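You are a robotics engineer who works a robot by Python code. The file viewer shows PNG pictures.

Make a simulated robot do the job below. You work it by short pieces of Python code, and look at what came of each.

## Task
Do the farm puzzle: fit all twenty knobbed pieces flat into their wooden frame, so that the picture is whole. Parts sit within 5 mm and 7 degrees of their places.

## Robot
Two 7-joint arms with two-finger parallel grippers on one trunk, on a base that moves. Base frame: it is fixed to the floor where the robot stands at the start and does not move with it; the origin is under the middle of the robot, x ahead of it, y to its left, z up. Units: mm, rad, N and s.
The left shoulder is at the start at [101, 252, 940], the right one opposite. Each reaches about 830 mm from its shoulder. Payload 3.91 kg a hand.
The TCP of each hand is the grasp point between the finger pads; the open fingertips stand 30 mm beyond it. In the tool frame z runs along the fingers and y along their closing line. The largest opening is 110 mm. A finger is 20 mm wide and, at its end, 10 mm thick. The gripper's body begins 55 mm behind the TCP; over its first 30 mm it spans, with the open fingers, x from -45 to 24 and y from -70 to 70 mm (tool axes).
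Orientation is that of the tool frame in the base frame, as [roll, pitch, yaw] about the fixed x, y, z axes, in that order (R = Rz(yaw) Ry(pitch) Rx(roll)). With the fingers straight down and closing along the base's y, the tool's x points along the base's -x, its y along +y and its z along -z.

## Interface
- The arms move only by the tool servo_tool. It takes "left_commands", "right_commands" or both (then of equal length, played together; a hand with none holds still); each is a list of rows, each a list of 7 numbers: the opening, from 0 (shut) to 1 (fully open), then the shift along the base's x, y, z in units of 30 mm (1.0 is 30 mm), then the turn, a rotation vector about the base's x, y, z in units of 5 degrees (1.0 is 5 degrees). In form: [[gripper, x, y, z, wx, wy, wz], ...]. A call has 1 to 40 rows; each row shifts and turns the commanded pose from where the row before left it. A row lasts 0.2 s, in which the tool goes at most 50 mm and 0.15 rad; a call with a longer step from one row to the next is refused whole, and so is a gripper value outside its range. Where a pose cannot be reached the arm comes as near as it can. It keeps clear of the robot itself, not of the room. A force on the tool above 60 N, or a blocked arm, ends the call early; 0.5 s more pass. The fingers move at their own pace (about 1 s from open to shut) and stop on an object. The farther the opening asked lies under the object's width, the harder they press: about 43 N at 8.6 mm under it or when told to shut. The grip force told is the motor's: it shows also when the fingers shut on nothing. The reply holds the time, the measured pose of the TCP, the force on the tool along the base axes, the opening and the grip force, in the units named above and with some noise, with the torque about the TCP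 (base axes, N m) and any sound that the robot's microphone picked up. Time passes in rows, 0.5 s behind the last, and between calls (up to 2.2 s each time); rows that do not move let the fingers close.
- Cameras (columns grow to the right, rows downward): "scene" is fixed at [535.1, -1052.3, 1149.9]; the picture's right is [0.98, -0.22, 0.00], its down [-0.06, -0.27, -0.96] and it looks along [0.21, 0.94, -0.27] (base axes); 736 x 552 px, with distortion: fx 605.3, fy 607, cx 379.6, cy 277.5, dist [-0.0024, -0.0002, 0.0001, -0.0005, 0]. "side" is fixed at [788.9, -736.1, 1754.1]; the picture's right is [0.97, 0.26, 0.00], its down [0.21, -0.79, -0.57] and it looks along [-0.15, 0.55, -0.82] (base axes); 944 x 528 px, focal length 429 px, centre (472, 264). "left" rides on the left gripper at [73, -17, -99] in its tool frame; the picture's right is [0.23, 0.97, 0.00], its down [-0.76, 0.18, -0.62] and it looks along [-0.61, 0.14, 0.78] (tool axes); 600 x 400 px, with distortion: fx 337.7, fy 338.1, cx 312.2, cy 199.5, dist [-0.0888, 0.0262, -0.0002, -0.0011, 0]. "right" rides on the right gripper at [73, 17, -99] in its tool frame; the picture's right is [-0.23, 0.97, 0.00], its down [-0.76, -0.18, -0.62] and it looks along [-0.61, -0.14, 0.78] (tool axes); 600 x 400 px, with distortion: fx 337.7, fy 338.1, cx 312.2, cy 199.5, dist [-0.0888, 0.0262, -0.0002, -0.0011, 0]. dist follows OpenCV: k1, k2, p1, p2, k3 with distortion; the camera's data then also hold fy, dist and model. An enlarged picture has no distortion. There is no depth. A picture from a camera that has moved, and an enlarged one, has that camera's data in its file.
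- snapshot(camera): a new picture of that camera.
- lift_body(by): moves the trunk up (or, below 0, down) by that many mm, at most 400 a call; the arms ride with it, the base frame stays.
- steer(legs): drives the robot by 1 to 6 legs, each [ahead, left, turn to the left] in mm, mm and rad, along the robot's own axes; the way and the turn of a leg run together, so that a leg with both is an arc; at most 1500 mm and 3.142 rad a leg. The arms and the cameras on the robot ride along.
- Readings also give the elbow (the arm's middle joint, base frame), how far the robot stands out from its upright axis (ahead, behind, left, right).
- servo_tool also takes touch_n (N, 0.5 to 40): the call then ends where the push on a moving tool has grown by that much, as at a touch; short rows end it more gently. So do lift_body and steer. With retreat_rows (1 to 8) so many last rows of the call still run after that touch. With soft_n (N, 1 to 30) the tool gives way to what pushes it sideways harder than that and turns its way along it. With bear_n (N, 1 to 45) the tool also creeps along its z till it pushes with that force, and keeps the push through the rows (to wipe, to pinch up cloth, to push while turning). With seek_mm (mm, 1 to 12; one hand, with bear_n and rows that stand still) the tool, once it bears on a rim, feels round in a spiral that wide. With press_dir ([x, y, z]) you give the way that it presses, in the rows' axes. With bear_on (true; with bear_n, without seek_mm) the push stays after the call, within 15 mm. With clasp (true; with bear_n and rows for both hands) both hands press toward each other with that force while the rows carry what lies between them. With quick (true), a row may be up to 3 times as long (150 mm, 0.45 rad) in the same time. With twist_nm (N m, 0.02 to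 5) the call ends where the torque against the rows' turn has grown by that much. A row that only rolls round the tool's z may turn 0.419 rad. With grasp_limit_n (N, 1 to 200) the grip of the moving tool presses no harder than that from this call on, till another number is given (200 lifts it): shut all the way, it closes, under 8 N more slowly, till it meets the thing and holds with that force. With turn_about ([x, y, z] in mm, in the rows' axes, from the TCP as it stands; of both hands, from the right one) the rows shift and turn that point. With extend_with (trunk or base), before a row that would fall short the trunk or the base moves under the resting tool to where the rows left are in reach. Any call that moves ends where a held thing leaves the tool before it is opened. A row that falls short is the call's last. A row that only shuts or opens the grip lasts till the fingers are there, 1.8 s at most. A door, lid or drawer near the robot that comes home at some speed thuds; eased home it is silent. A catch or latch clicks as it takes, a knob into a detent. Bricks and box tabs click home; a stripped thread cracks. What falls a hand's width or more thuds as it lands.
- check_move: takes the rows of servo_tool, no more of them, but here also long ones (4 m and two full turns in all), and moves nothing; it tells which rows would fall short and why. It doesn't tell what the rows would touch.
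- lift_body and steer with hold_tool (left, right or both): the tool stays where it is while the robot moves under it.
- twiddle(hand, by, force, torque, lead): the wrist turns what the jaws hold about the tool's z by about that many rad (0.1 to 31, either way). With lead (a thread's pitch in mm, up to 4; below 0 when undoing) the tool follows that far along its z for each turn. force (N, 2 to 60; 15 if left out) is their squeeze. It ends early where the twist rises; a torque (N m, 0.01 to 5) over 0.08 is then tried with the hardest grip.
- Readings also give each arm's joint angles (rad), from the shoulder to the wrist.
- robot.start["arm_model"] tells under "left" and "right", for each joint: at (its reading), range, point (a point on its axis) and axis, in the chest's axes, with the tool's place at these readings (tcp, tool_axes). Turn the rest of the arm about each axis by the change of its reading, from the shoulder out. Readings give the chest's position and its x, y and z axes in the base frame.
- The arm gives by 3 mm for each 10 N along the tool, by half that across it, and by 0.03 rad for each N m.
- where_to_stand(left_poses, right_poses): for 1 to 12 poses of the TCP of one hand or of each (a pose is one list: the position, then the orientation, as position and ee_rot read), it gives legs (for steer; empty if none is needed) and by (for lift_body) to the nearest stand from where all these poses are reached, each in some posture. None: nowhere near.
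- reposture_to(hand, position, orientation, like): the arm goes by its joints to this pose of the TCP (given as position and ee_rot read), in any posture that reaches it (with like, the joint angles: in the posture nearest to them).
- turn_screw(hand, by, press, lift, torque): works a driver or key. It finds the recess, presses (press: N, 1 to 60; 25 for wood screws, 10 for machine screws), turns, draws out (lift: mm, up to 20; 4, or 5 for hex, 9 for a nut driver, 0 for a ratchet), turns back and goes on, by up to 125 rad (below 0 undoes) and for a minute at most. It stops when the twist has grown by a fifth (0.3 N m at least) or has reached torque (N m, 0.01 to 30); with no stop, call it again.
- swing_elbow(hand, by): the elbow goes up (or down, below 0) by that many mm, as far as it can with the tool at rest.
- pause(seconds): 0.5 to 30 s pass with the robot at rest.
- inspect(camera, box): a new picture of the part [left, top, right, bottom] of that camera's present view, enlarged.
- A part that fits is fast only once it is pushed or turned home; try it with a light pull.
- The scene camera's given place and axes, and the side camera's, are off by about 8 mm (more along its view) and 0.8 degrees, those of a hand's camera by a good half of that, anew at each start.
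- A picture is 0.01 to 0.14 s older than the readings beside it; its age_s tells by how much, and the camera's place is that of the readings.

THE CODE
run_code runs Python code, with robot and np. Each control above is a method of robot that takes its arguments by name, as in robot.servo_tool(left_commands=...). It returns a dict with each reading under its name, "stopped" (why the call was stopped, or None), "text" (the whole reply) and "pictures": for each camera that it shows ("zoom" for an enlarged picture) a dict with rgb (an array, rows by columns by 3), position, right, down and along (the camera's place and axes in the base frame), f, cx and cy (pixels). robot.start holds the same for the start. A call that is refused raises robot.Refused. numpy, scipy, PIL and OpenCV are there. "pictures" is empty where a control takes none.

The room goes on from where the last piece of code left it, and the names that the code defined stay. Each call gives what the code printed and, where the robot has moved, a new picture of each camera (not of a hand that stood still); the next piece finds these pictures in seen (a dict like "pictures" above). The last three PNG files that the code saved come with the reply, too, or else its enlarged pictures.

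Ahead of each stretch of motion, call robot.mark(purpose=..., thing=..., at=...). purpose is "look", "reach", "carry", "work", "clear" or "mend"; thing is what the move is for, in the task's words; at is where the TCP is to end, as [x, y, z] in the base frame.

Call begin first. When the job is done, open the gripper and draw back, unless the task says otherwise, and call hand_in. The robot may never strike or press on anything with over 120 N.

Request:
begin()

```text
The code runs in /workdir/runs/start0.
clock: 0.0
left_position: [432.3, -7.2, 1070.6]
left_ee_rot: [-3.141, 0.0, -3.141]
left_ft_force: [0.5, -0.3, -0.3]
left_wrist_torque: [-0.02, 0.03, 0.03]
left_opening: 110.0
left_grip_force: 0.0
left_joint angles: [2.782, 0.115, -1.23, 1.396, 2.073, -2.011, 1.491]
left_elbow: [386.0, 262.3, 1118.7]
right_position: [399.9, -297.3, 1079.2]
right_ee_rot: [-3.141, 0.003, -3.141]
right_ft_force: [0.3, 0.6, 0.0]
right_wrist_torque: [-0.01, -0.03, 0.04]
right_opening: 110.0
right_grip_force: 0.1
right_joint angles: [0.552, 2.377, 0.712, 1.794, 2.478, -1.754, 0.674]
right_elbow: [157.8, -467.1, 1190.2]
trunk travel left (down, up): [-200.0, 314.0]
robot x, y, heading: [-1.9, 1.9, -0.0]
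stands out: [483.0, 324.0, 334.0, 550.0]
chest position: [85.8, 1.0, 953.3]
chest axes: [[0.7774, 0.0, -0.629], [0.0, 1.0, 0.0], [0.629, 0.0, 0.7774]]
at 0 s; pictures: scene, right, left, side
```

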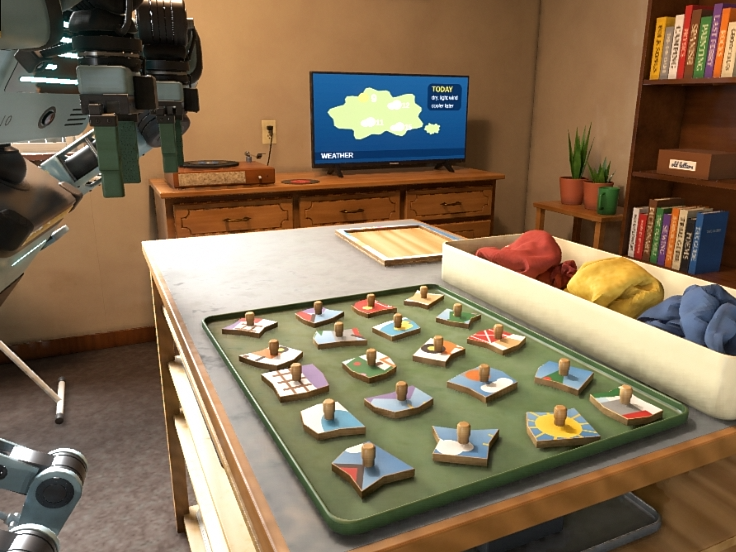

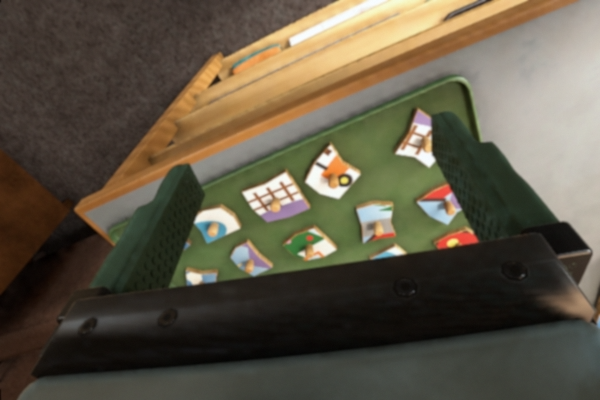

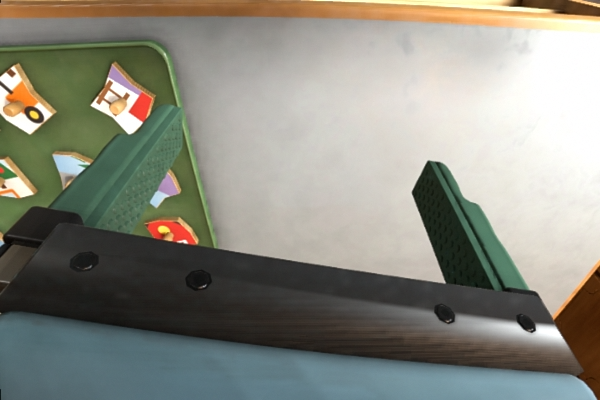

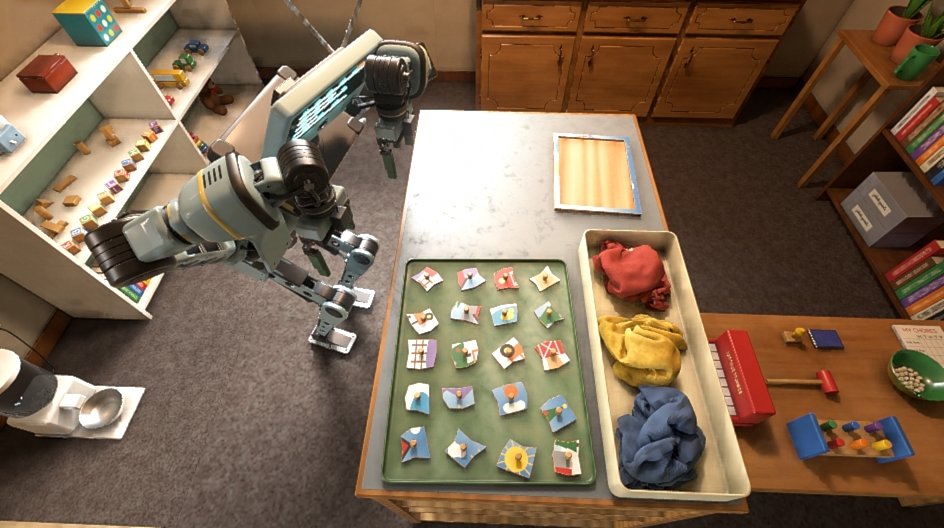

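```python
import json, os
from PIL import Image
print(robot.start.keys())
for k,v in robot.start.items():
    if k not in('pictures','text'): print(k, v)
for k,p in robot.start['pictures'].items():
    print(k, {a:(b if a!='rgb' else b.shape) for a,b in p.items()})
r=robot.inspect(camera='side', box=[530,115,670,230])
print({a:(b if a!='rgb' else b.shape) for a,b in r['pictures']['zoom'].items()})
r=robot.inspect(camera='side', box=[375,250,605,495])
r=robot.inspect(camera='scene', box=[320,200,480,280])
```

```text
dict_keys(['stopped', 'text', 'clock', 'left_position', 'left_ee_rot', 'left_ft_force', 'left_wrist_torque', 'left_opening', 'left_grip_force', 'left_joint angles', 'left_elbow', 'right_position', 'right_ee_rot', 'right_ft_force', 'right_wrist_torque', 'right_opening', 'right_grip_force', 'right_joint angles', 'right_elbow', 'trunk travel left (down, up)', 'robot x, y, heading', 'stands out', 'chest position', 'chest axes', 'pictures', 'arm_model'])
stopped None
clock 0.0
left_position [432.3, -7.2, 1070.6]
left_ee_rot [-3.141, 0.0, -3.141]
left_ft_force [0.5, -0.3, -0.3]
left_wrist_torque [-0.02, 0.03, 0.03]
left_opening 110.0
left_grip_force 0.0
left_joint angles [2.782, 0.115, -1.23, 1.396, 2.073, -2.011, 1.491]
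left_elbow [386.0, 262.3, 1118.7]
right_position [399.9, -297.3, 1079.2]
right_ee_rot [-3.141, 0.003, -3.141]
right_ft_force [0.3, 0.6, 0.0]
right_wrist_torque [-0.01, -0.03, 0.04]
right_opening 110.0
right_grip_force 0.1
right_joint angles [0.552, 2.377, 0.712, 1.794, 2.478, -1.754, 0.674]
right_elbow [157.8, -467.1, 1190.2]
trunk travel left (down, up) [-200.0, 314.0]
robot x, y, heading [-1.9, 1.9, -0.0]
stands out [483.0, 324.0, 334.0, 550.0]
chest position [85.8, 1.0, 953.3]
chest axes [[0.7774, 0.0, -0.629], [0.0, 1.0, 0.0], [0.629, 0.0, 0.7774]]
arm_model {'left': {'at': [2.78293, 0.11484, -1.22976, 1.39644, 2.07415, -2.0101, 1.48981], 'range': [[-1.15192, 2.96706], [-0.40143, 2.56563], [-2.56563, 2.56563], [0.03491, 2.51327], [-2.86234, 2.86234], [-2.00713, 2.00713], [-3.00197, 3.00197]], 'point': [[20.0, 182.0, 0.0], [20.0, 252.0, 0.0], [54.8, 263.4, 92.9], [127.8, 262.0, 316.1], [118.9, 181.6, 379.5], [74.9, -6.8, 458.1], [109.5, -6.8, 415.4]], 'axis': [[0.0, -1.0, 0.0], [-0.9363, 0.0, 0.3511], [-0.3488, -0.1146, -0.9302], [0.8959, -0.3323, -0.295], [0.2106, 0.9021, -0.3765], [-0.7749, -0.0808, -0.6269], [-0.629, -0.0001, 0.7774]], 'slides': [False, False, False, False, False, False, False], 'tcp': [194.4, -6.8, 310.4], 'tool_axes': [[-0.7774, 0.0, -0.629], [0.0, 1.0, 0.0001], [0.629, 0.0001, -0.7774]]}, 'right': {'at': [0.55152, 2.37714, 0.71157, 1.7942, 2.47907, -1.75493, 0.67387], 'range': [[-1.15192, 2.96706], [-0.40143, 2.56563], [-2.56563, 2.56563], [0.03491, 2.51327], [-2.86234, 2.86234], [-2.00713, 2.00713], [-3.00197, 3.00197]], 'point': [[20.0, -182.0, 0.0], [20.0, -252.0, 0.0], [-17.8, -321.1, 61.4], [-93.6, -468.2, 228.1], [-54.6, -425.1, 312.8], [46.1, -297.0, 443.6], [80.7, -297.1, 400.9]], 'axis': [[0.0, -1.0, 0.0], [-0.8518, 0.0, -0.5239], [-0.3782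, -0.6921, 0.6148], [-0.8309, 0.5466, 0.1043], [0.4819, 0.6129, 0.6262], [0.4838, -0.7819, 0.3931], [0.63, -0.0006, -0.7766]], 'slides': [False, False, False, False, False, False, False], 'tcp': [165.8, -297.1, 296.0], 'tool_axes': [[-0.7766, 0.0008, -0.63], [0.001, 1.0, 0.0], [0.63, -0.0006, -0.7766]]}}
scene {'position': array([  535.1, -1052.3,  1149.9]), 'right': array([ 0.9756, -0.2196,  0.    ]), 'down': array([-0.0597, -0.2655, -0.9623]), 'along': array([ 0.2113,  0.9388, -0.2721]), 'f': 605.3, 'cx': 379.6, 'cy': 277.5, 'fy': 607.0, 'dist': array([-0.0024, -0.0002,  0.0001, -0.0005,  0.    ]), 'model': 'radial', 'age_s': 0.11, 'rgb': (552, 736, 3)}
right {'position': array([ 328.3, -278.2, 1177.7]), 'right': array([ 2.282e-01,  9.736e-01, -8.000e-04]), 'down': array([ 0.7592, -0.1774,  0.6261]), 'along': array([ 0.6094, -0.1435, -0.7797]), 'f': 337.7, 'cx': 312.2, 'cy': 199.5, 'fy': 338.1, 'dist': array([-0.0888,  0.0262, -0.0002, -0.0011,  0.    ]), 'model': 'radial', 'age_s': 0.107, 'rgb': (400, 600, 3)}
left {'position': array([ 358.6,  -25.1, 1171.2]), 'right': array([-2.293e-01,  9.734e-01, -9.000e-04]), 'down': array([0.7622, 0.1801, 0.6218]), 'along': array([ 0.6054,  0.1419, -0.7832]), 'f': 337.7, 'cx': 312.2, 'cy': 199.5, 'fy': 338.1, 'dist': array([-0.0888,  0.0262, -0.0002, -0.0011,  0.    ]), 'model': 'radial', 'age_s': 0.104, 'rgb': (400, 600, 3)}
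side {'position': array([ 788.9, -736.1, 1754.1]), 'right': array([0.9669, 0.2552, 0.    ]), 'down': array([ 0.2097, -0.7945, -0.57  ]), 'along': array([-0.1454,  0.5511, -0.8217]), 'f': 428.9, 'cx': 472.0, 'cy': 264.0, 'age_s': 0.094, 'rgb': (528, 944, 3)}
{'position': array([ 788.9, -736.1, 1754.1]), 'right': array([0.9669, 0.2552, 0.    ]), 'down': array([ 0.2097, -0.7945, -0.57  ]), 'along': array([-0.1454,  0.5511, -0.8217]), 'f': 1969.4, 'cx': -115.7, 'cy': 684.1, 'age_s': 0.094, 'rgb': (528, 944, 3)}
at 0 s; pictures: 002_zoom.png, 003_zoom.png, 004_zoom.png
```

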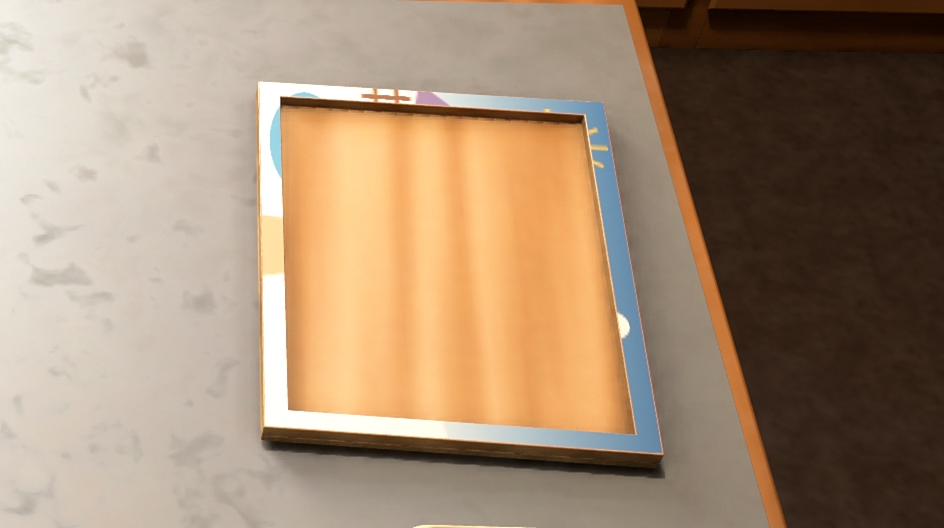

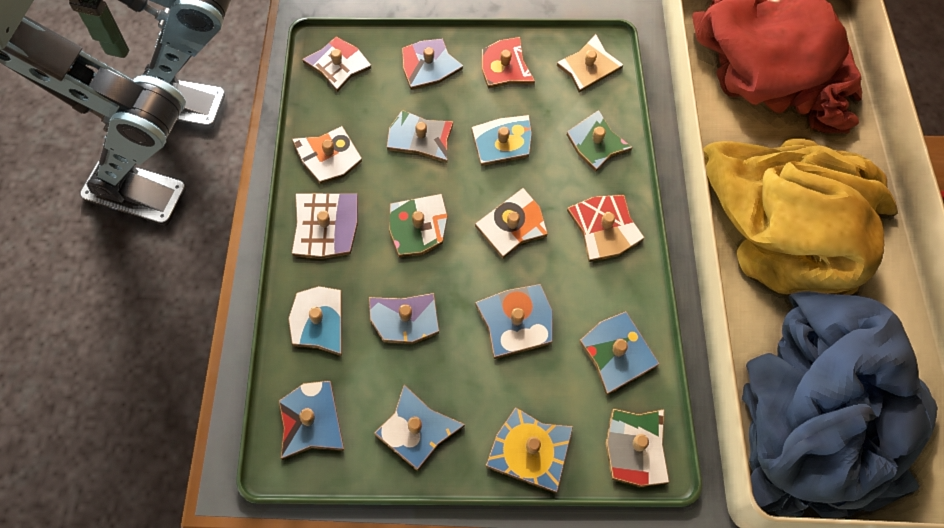

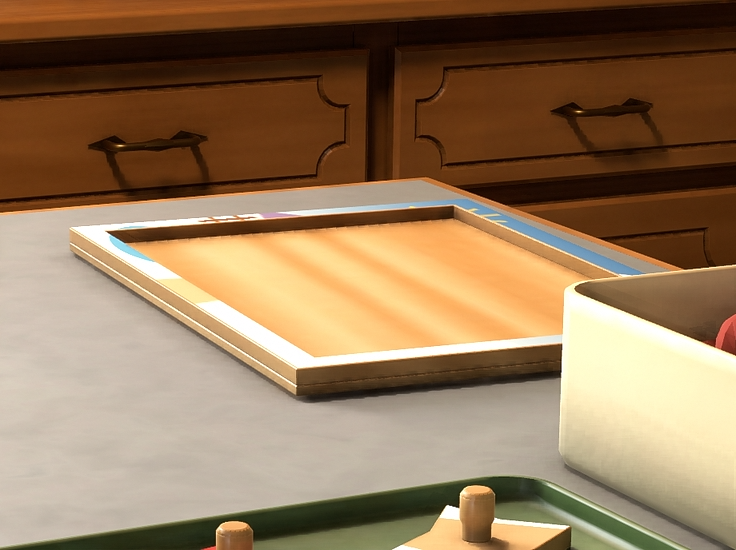

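```python
import cv2, pickle
from scipy.spatial.transform import Rotation as Rot
def zoom(cam,cx,cy,k=6):
    W,H={'side':(944,528),'scene':(736,552),'left':(600,400),'right':(600,400)}[cam]
    w,h=W/k,H/k
    r=robot.inspect(camera=cam, box=[cx-w/2,cy-h/2,cx+w/2,cy+h/2])
    return r['pictures']['zoom']
def proj(p,P):
    P=np.asarray(P,float); d=P-p['position']
    z=d@p['along']; x=d@p['right']/z; y=d@p['down']/z
    if 'dist' in p and p['dist'] is not None:
        k1,k2,p1,p2,k3=p['dist']; r2=x*x+y*y; s=1+k1*r2+k2*r2**2+k3*r2**3
        x,y=x*s+2*p1*x*y+p2*(r2+2*x*x), y*s+p1*(r2+2*y*y)+2*p2*x*y
    return np.stack([p['f']*x+p['cx'], p.get('fy',p['f'])*y+p['cy']],-1)
def ray(p,uv):
    uv=np.asarray(uv,float); x=(uv[...,0]-p['cx'])/p['f']; y=(uv[...,1]-p['cy'])/p.get('fy',p['f'])
    if 'dist' in p and p['dist'] is not None:
        k1,k2,p1,p2,k3=p['dist']; x0,y0=x.copy(),y.copy()
        for _ in range(20):
            r2=x*x+y*y; s=1+k1*r2+k2*r2**2+k3*r2**3
            x,y=(x0-(2*p1*x*y+p2*(r2+2*x*x)))/s,(y0-(p1*(r2+2*y*y)+2*p2*x*y))/s
    d=x[...,None]*p['right']+y[...,None]*p['down']+p['along']
    return d/np.linalg.norm(d,axis=-1,keepdims=True)
def onz(p,uv,z):
    d=ray(p,uv); t=(z-p['position'][2])/d[...,2]
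    return p['position']+t[...,None]*d
def tri(obs):
    A=np.zeros((3,3));b=np.zeros(3)
    for p,uv in obs:
        d=ray(p,uv);M=np.eye(3)-np.outer(d,d);A+=M;b+=M@p['position']
    X=np.linalg.solve(A,b)
    return X,[float(np.linalg.norm(np.cross(X-p['position'],ray(p,uv)))) for p,uv in obs]
S0=robot.start['pictures']
print(tri([(S0['side'],(517,457)),(S0['scene'],(560,408))]))
print(tri([(S0['side'],(427,276)),(S0['scene'],(249,313))]))
print(tri([(S0['side'],(554,208)),(S0['scene'],(384,260))]))
print(tri([(S0['side'],(553,133)),(S0['scene'],(336,230))]))
z=zoom('side',450,290); print({a:b for a,b in z.items() if a!='rgb'}, z['rgb'].shape)
z=zoom('side',595,172);print({a:b for a,b in z.items() if a!='rgb'}, z['rgb'].shape)
z=zoom('scene',560,425);print({a:b for a,b in z.items() if a!='rgb'}, z['rgb'].shape)
```

```text
(array([ 832.14151337, -553.84522663,  857.94303846]), [1.6127078553267167, 1.6127078553267342])
(array([ 532.55867683, -201.55068942,  862.18295527]), [0.24304042929542274, 0.24304042929552952])
(array([805.29660979, 115.65895147, 848.45874522]), [1.9048594948153532, 1.9048594948156907])
(array([754.46388861, 436.75497417, 850.54495574]), [3.192060290844347, 3.192060290844291])
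{'position': array([ 788.9, -736.1, 1754.1]), 'right': array([0.9669, 0.2552, 0.    ]), 'down': array([ 0.2097, -0.7945, -0.57  ]), 'along': array([-0.1454,  0.5511, -0.8217]), 'f': 2572.6, 'cx': 603.9, 'cy': 108.1, 'age_s': 0.094} (528, 944, 3)
{'position': array([ 788.9, -736.1, 1754.1]), 'right': array([0.9669, 0.2552, 0.    ]), 'down': array([ 0.2097, -0.7945, -0.57  ]), 'along': array([-0.1454,  0.5511, -0.8217]), 'f': 2572.6, 'cx': -265.7, 'cy': 815.8, 'age_s': 0.094} (528, 944, 3)
{'position': array([  535.1, -1052.3,  1149.9]), 'right': array([ 0.9756, -0.2196,  0.    ]), 'down': array([-0.0597, -0.2655, -0.9623]), 'along': array([ 0.2113,  0.9388, -0.2721]), 'f': 3624.3, 'cx': -713.4, 'cy': -605.9, 'age_s': 0.11} (550, 736, 3)
at 0 s; pictures: 005_zoom.png, 006_zoom.png, 007_zoom.png
```

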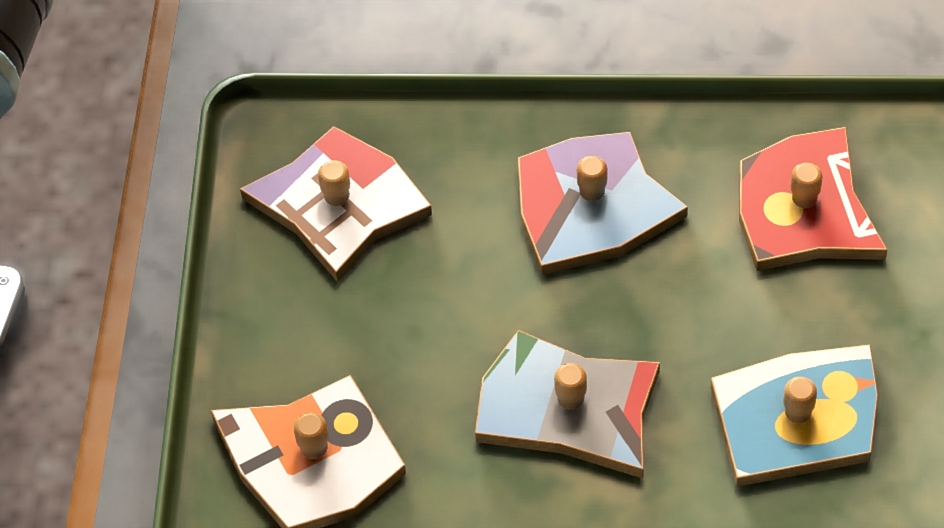

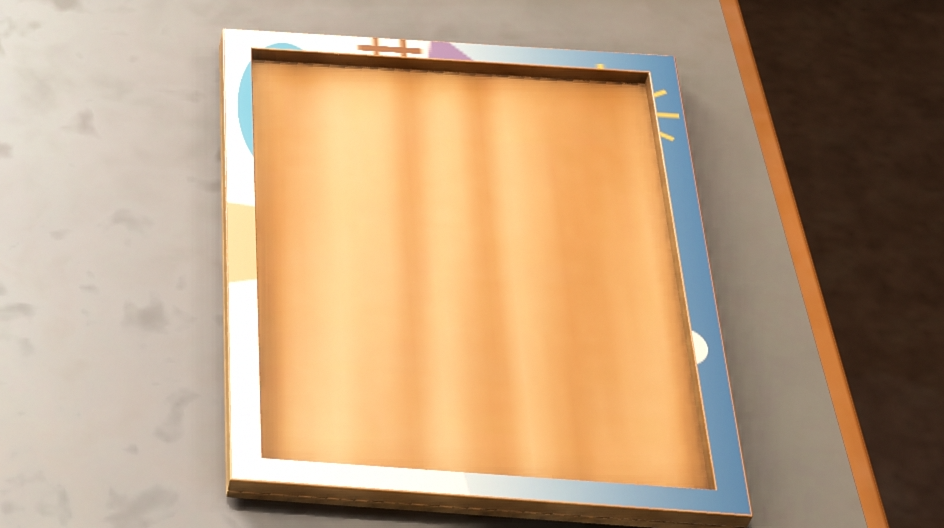

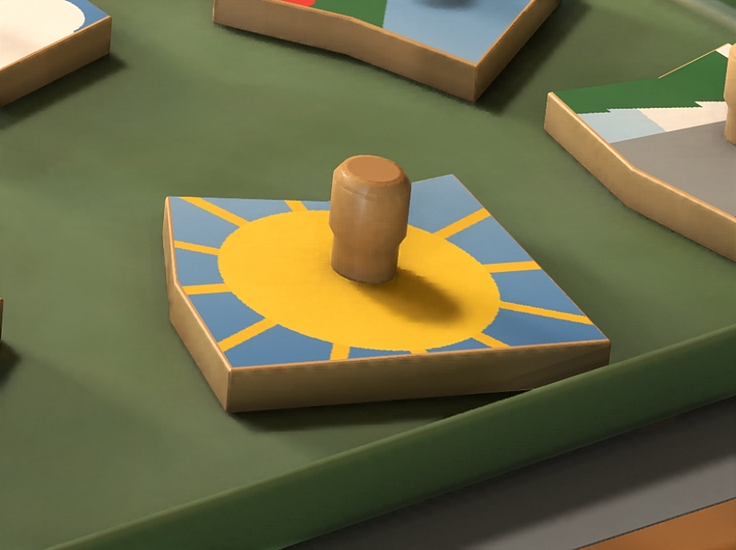

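```python
def mosaic(cam,box,k=6):
    W,H={'side':(944,528),'scene':(736,552),'left':(600,400),'right':(600,400)}[cam]
    w,h=W/k,H/k
    l,t,r,b=box
    nx=int(np.ceil((r-l)/(w*0.94))); ny=int(np.ceil((b-t)/(h*0.92)))
    xs=np.linspace(l+w/2,r-w/2,nx) if nx>1 else [(l+r)/2]
    ys=np.linspace(t+h/2,b-h/2,ny) if ny>1 else [(t+b)/2]
    tiles=[zoom(cam,x,y,k) for y in ys for x in xs]
    f=tiles[0]['f']
    # common canvas
    x0=min(-z['cx']*f/z['f'] for z in tiles); y0=min(-z['cy']*f/z['f'] for z in tiles)
    x1=max((z['rgb'].shape[1]-z['cx'])*f/z['f'] for z in tiles); y1=max((z['rgb'].shape[0]-z['cy'])*f/z['f'] for z in tiles)
    CW,CH=int(x1-x0),int(y1-y0)
    acc=np.zeros((CH,CW,3),np.float32); ws=np.zeros((CH,CW),np.float32)
    for z in tiles:
        s=f/z['f']
        M=np.array([[s,0,(0.5-z['cx'])*s-x0-0.5],[0,s,(0.5-z['cy'])*s-y0-0.5]])
        hh,ww=z['rgb'].shape[:2]
        wt=np.minimum.outer(np.minimum(np.arange(hh),np.arange(hh)[::-1]),np.minimum(np.arange(ww),np.arange(ww)[::-1])).astype(np.float32)
        wt=np.clip(wt-1,0,40)**3
        im=cv2.warpAffine(z['rgb'].astype(np.float32),M,(CW,CH),flags=cv2.INTER_CUBIC,borderMode=cv2.BORDER_REPLICATE)
        wv=cv2.warpAffine(wt,M,(CW,CH))
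        acc+=im*wv[...,None]; ws+=wv
    out={a:tiles[0][a] for a in('position','right','down','along')}
    out.update(f=f,cx=-x0-0.5,cy=-y0-0.5,rgb=np.clip(acc/np.maximum(ws,1e-6)[...,None],0,255).astype(np.uint8))  # index coords
    out['tiles']=[(z['f'],z['cx'],z['cy']) for z in tiles]
    return out
MS=mosaic('side',[280,90,690,510])
MC=mosaic('scene',[60,100,720,545])
print(MS['rgb'].shape,MC['rgb'].shape, MS['tiles'][:3],MC['tiles'][:3])
pickle.dump((MS,MC),open('mos0.pkl','wb'))
Image.fromarray(MS['rgb']).save('ms.png'); Image.fromarray(MC['rgb']).save('mc.png')
print(os.getcwd())
```

```text
(2520, 2460, 3) (2664, 3962, 3) [(2573.6, 1152.1, 1044.0), (2572.6, 394.0, 1043.7), (2573.6, -364.1, 1044.0)] [(3629.2, 1916.4, 1061.6), (3629.2, 1272.0, 1061.6), (3629.2, 627.7, 1061.6)]
/workdir/runs/start0
at 0 s; pictures: 059_zoom.png, 060_zoom.png, 061_zoom.png
```

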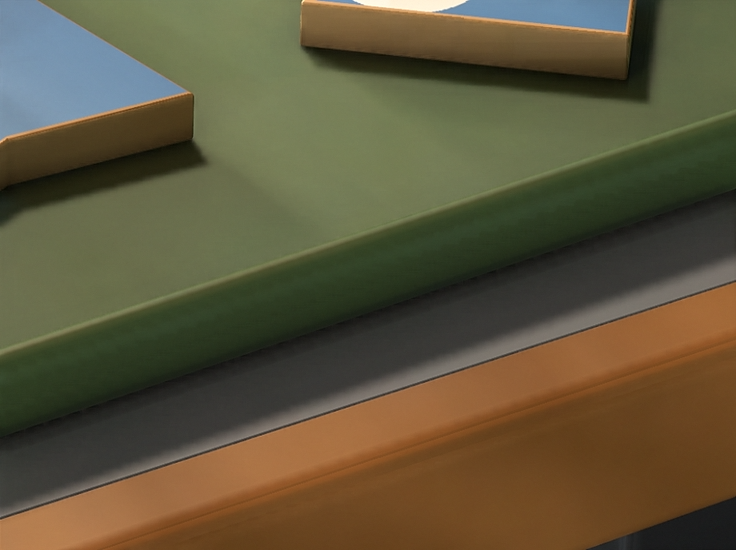

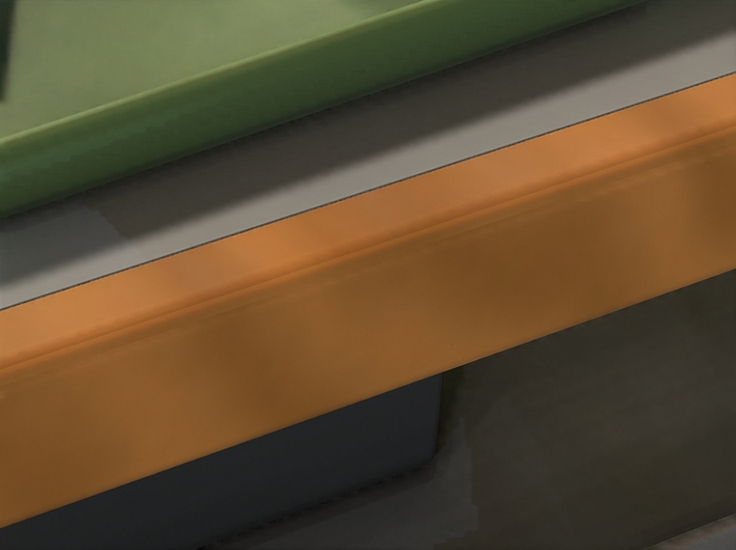

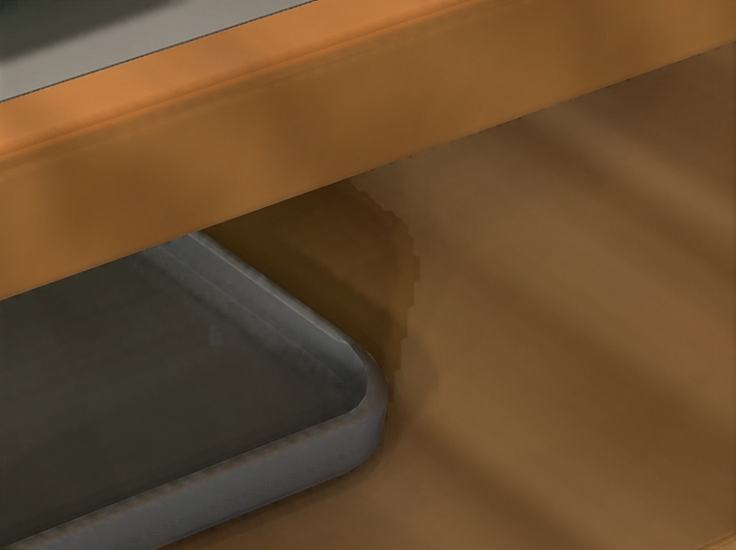

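```python
def ortho(p,x0,x1,y0,y1,z,s):
    # image: columns = +x, rows = -y ; s px/mm
    xs=x0+(np.arange(int((x1-x0)*s))+0.5)/s; ys=y1-(np.arange(int((y1-y0)*s))+0.5)/s
    X,Y=np.meshgrid(xs,ys); P=np.stack([X,Y,np.full_like(X,z)],-1)
    uv=proj(p,P).astype(np.float32)
    return cv2.remap(p['rgb'],uv[...,0],uv[...,1],cv2.INTER_CUBIC)
def save(n,a): Image.fromarray(np.ascontiguousarray(a)).save(n)
save('o1.png',ortho(MS,450,1000,-660,-130,842,2.2))
save('o2.png',ortho(MS,720,1080,80,500,849,2.2))
save('o3.png',cv2.resize(MC['rgb'],None,fx=0.4,fy=0.4,interpolation=cv2.INTER_AREA))
```

```text
at 0 s; pictures: o1.png, o2.png, o3.png
```

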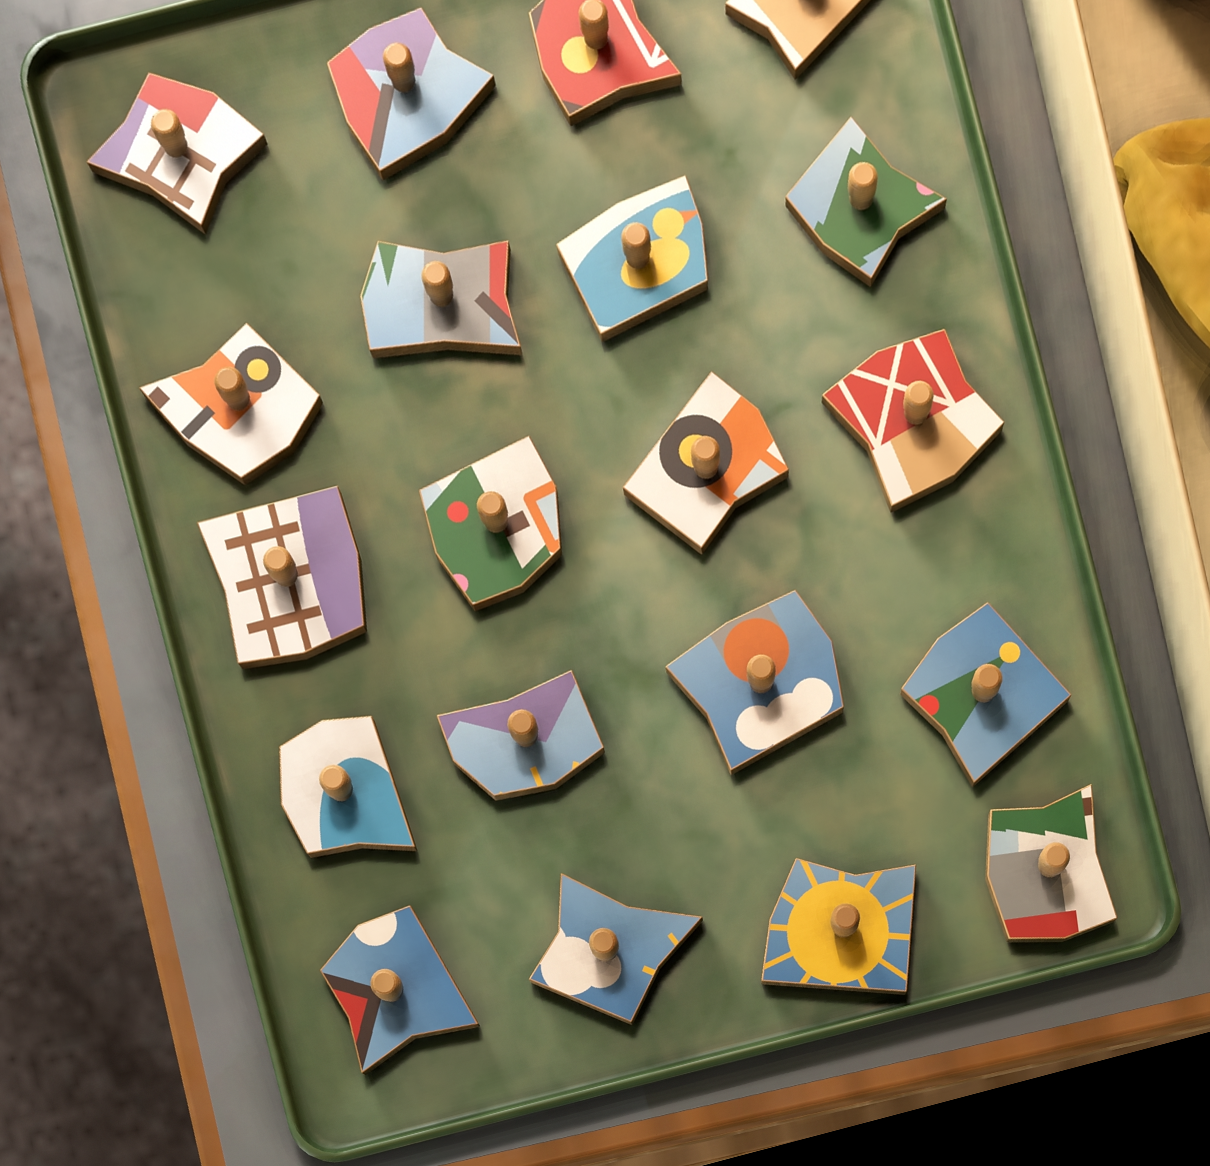

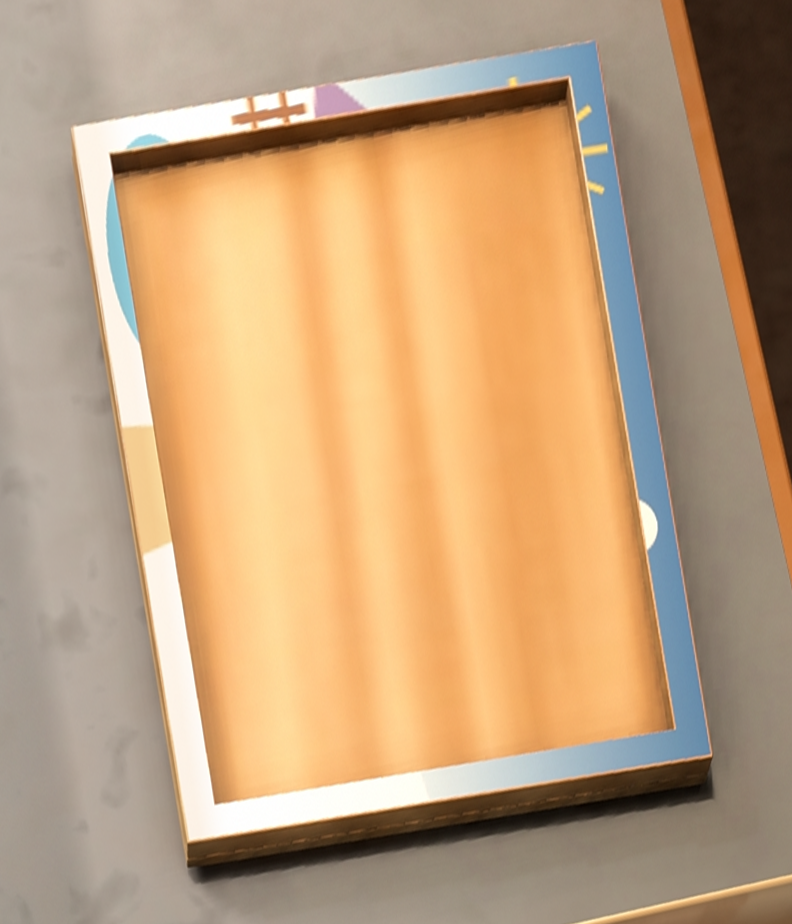

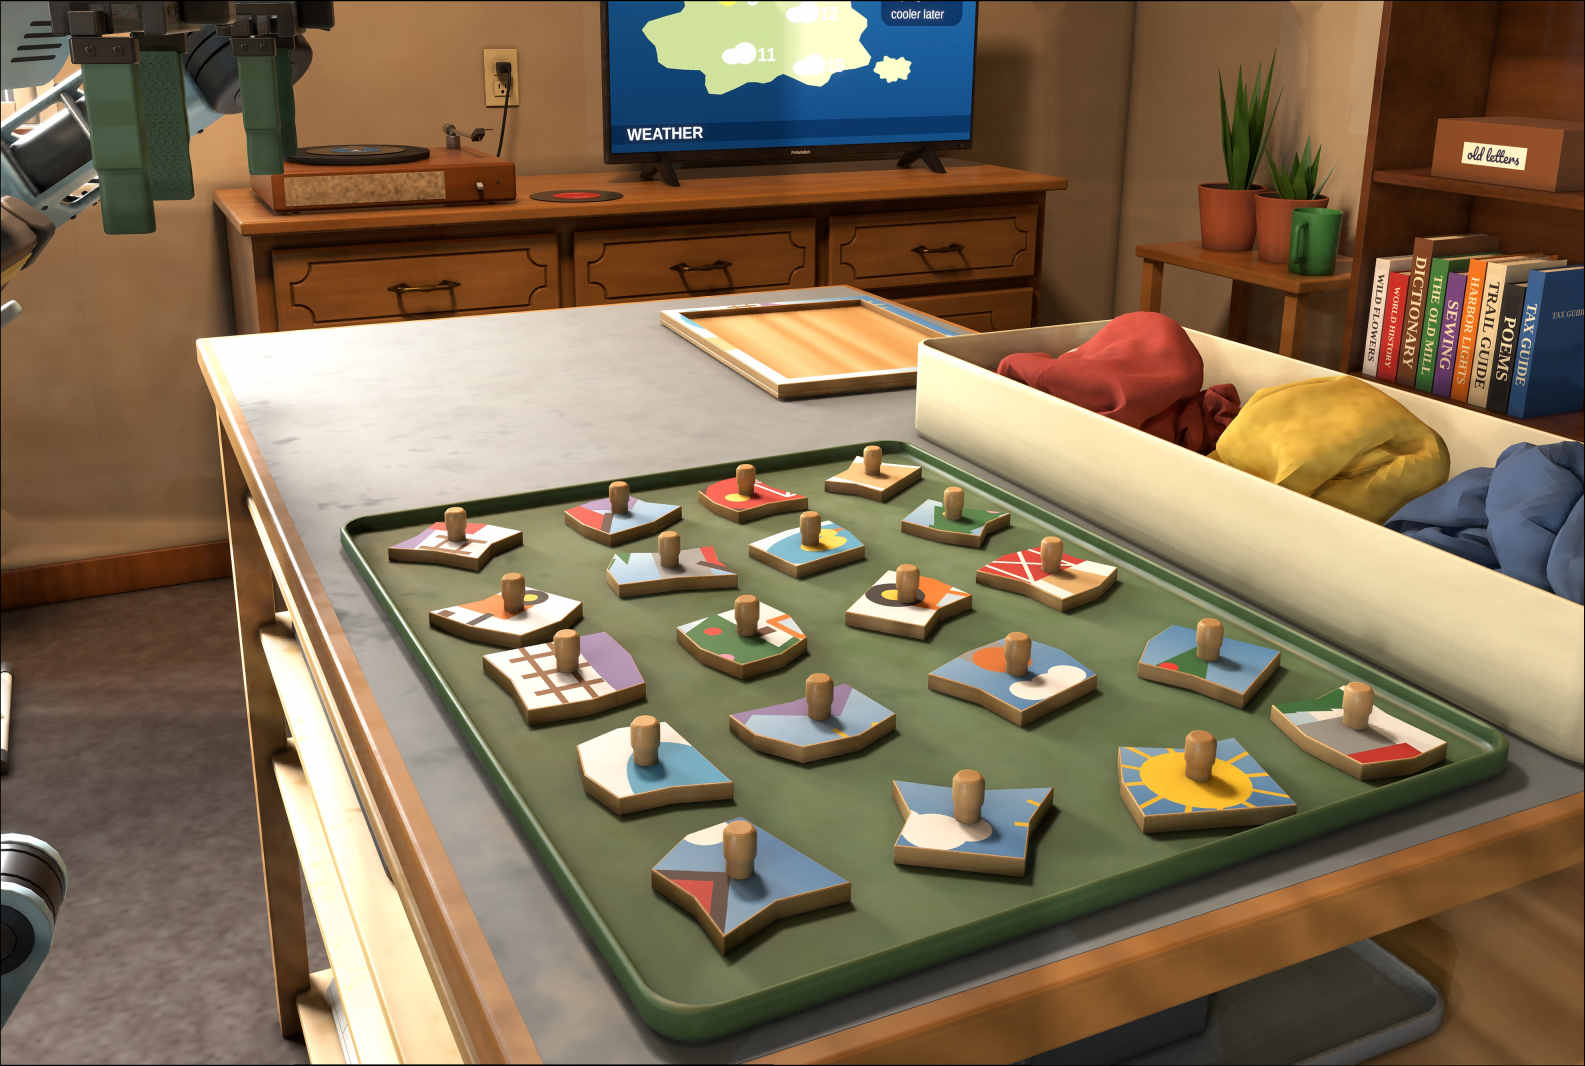

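```python
save('o1.png',ortho(MS,450,1000,-330,-50,842,2.2))
zl=zoom('left',120,100,4); zr=zoom('right',330,175,4)
save('o2.png',np.hstack([zl['rgb'],zr['rgb']]))
print({a:b for a,b in zl.items() if a!='rgb'},{a:b for a,b in zr.items() if a!='rgb'})
for uv in [(418,111),(357,493),(637,114)]: print(onz(S0['side'],uv,832))
```

```text
{'position': array([ 358.6,  -25.1, 1171.2]), 'right': array([-2.293e-01,  9.734e-01, -9.000e-04]), 'down': array([0.7622, 0.1801, 0.6218]), 'along': array([ 0.6054,  0.1419, -0.7832]), 'f': 1230.6, 'cx': 1031.6, 'cy': 577.6, 'age_s': 0.104} {'position': array([ 328.3, -278.2, 1177.7]), 'right': array([ 2.282e-01,  9.736e-01, -8.000e-04]), 'down': array([ 0.7592, -0.1774,  0.6261]), 'along': array([ 0.6094, -0.1435, -0.7797]), 'f': 1324.3, 'cx': 228.6, 'cy': 295.0, 'age_s': 0.107}
[279.00064849 460.41258661 832.        ]
[ 549.22004922 -688.21854268  832.        ]
[1015.93477097  637.58154132  832.        ]
at 0 s; pictures: o1.png, o2.png
```

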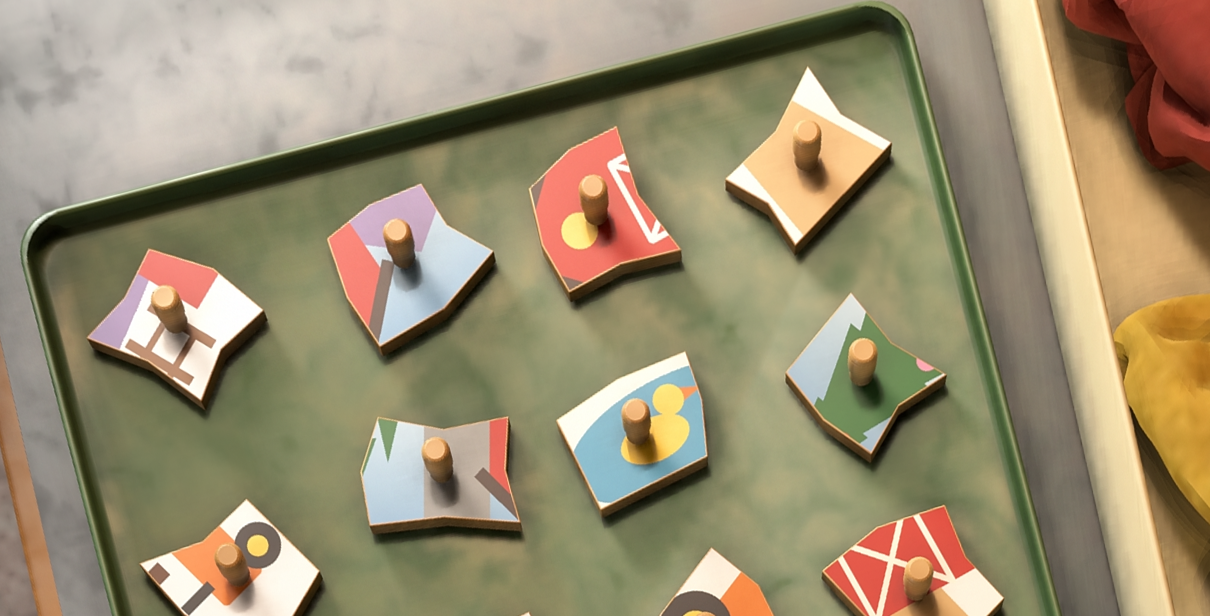

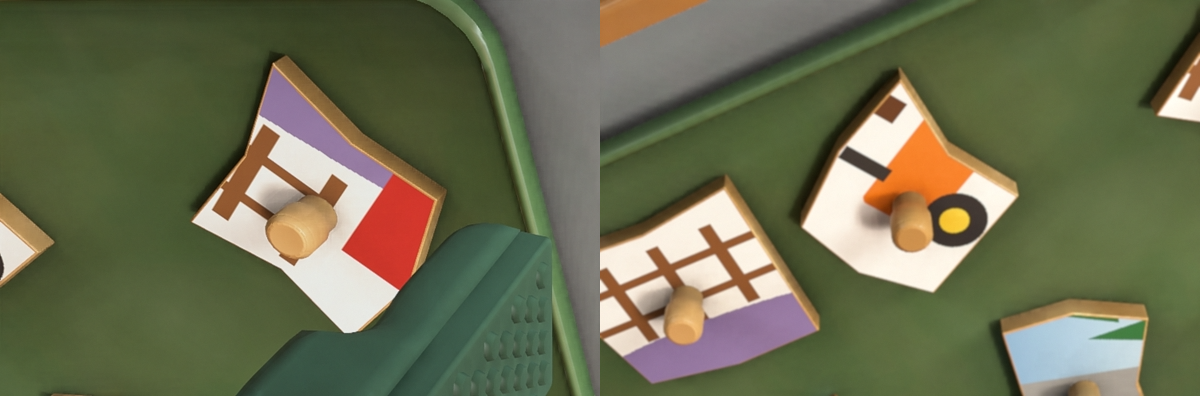

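```python
ML0=mosaic('left',[0,0,600,260]); MR0=mosaic('right',[60,0,600,300])
pickle.dump((ML0,MR0),open('mosh0.pkl','wb'))
print(ML0['rgb'].shape,MR0['rgb'].shape,ML0['tiles'][:3])
def crop(p,P,w,h,k=1):
    u,v=proj(p,P); 
    M=np.array([[k,0,w/2-u*k],[0,k,h/2-v*k]])
    return cv2.warpAffine(p['rgb'],M,(w,h),flags=cv2.INTER_CUBIC)
save('o1.png',crop(MC,[628,-580,842],1400,1000,2.5))
save('o2.png',crop(MC,[800,330,849],1400,700,3))
```

```text
(1466, 3375, 3) (1687, 3034, 3) [(1763.6, 1750.5, 1118.7), (1774.1, 1283.4, 1109.8), (1825.9, 834.2, 1123.5)]
at 0 s; pictures: o1.png, o2.png
```

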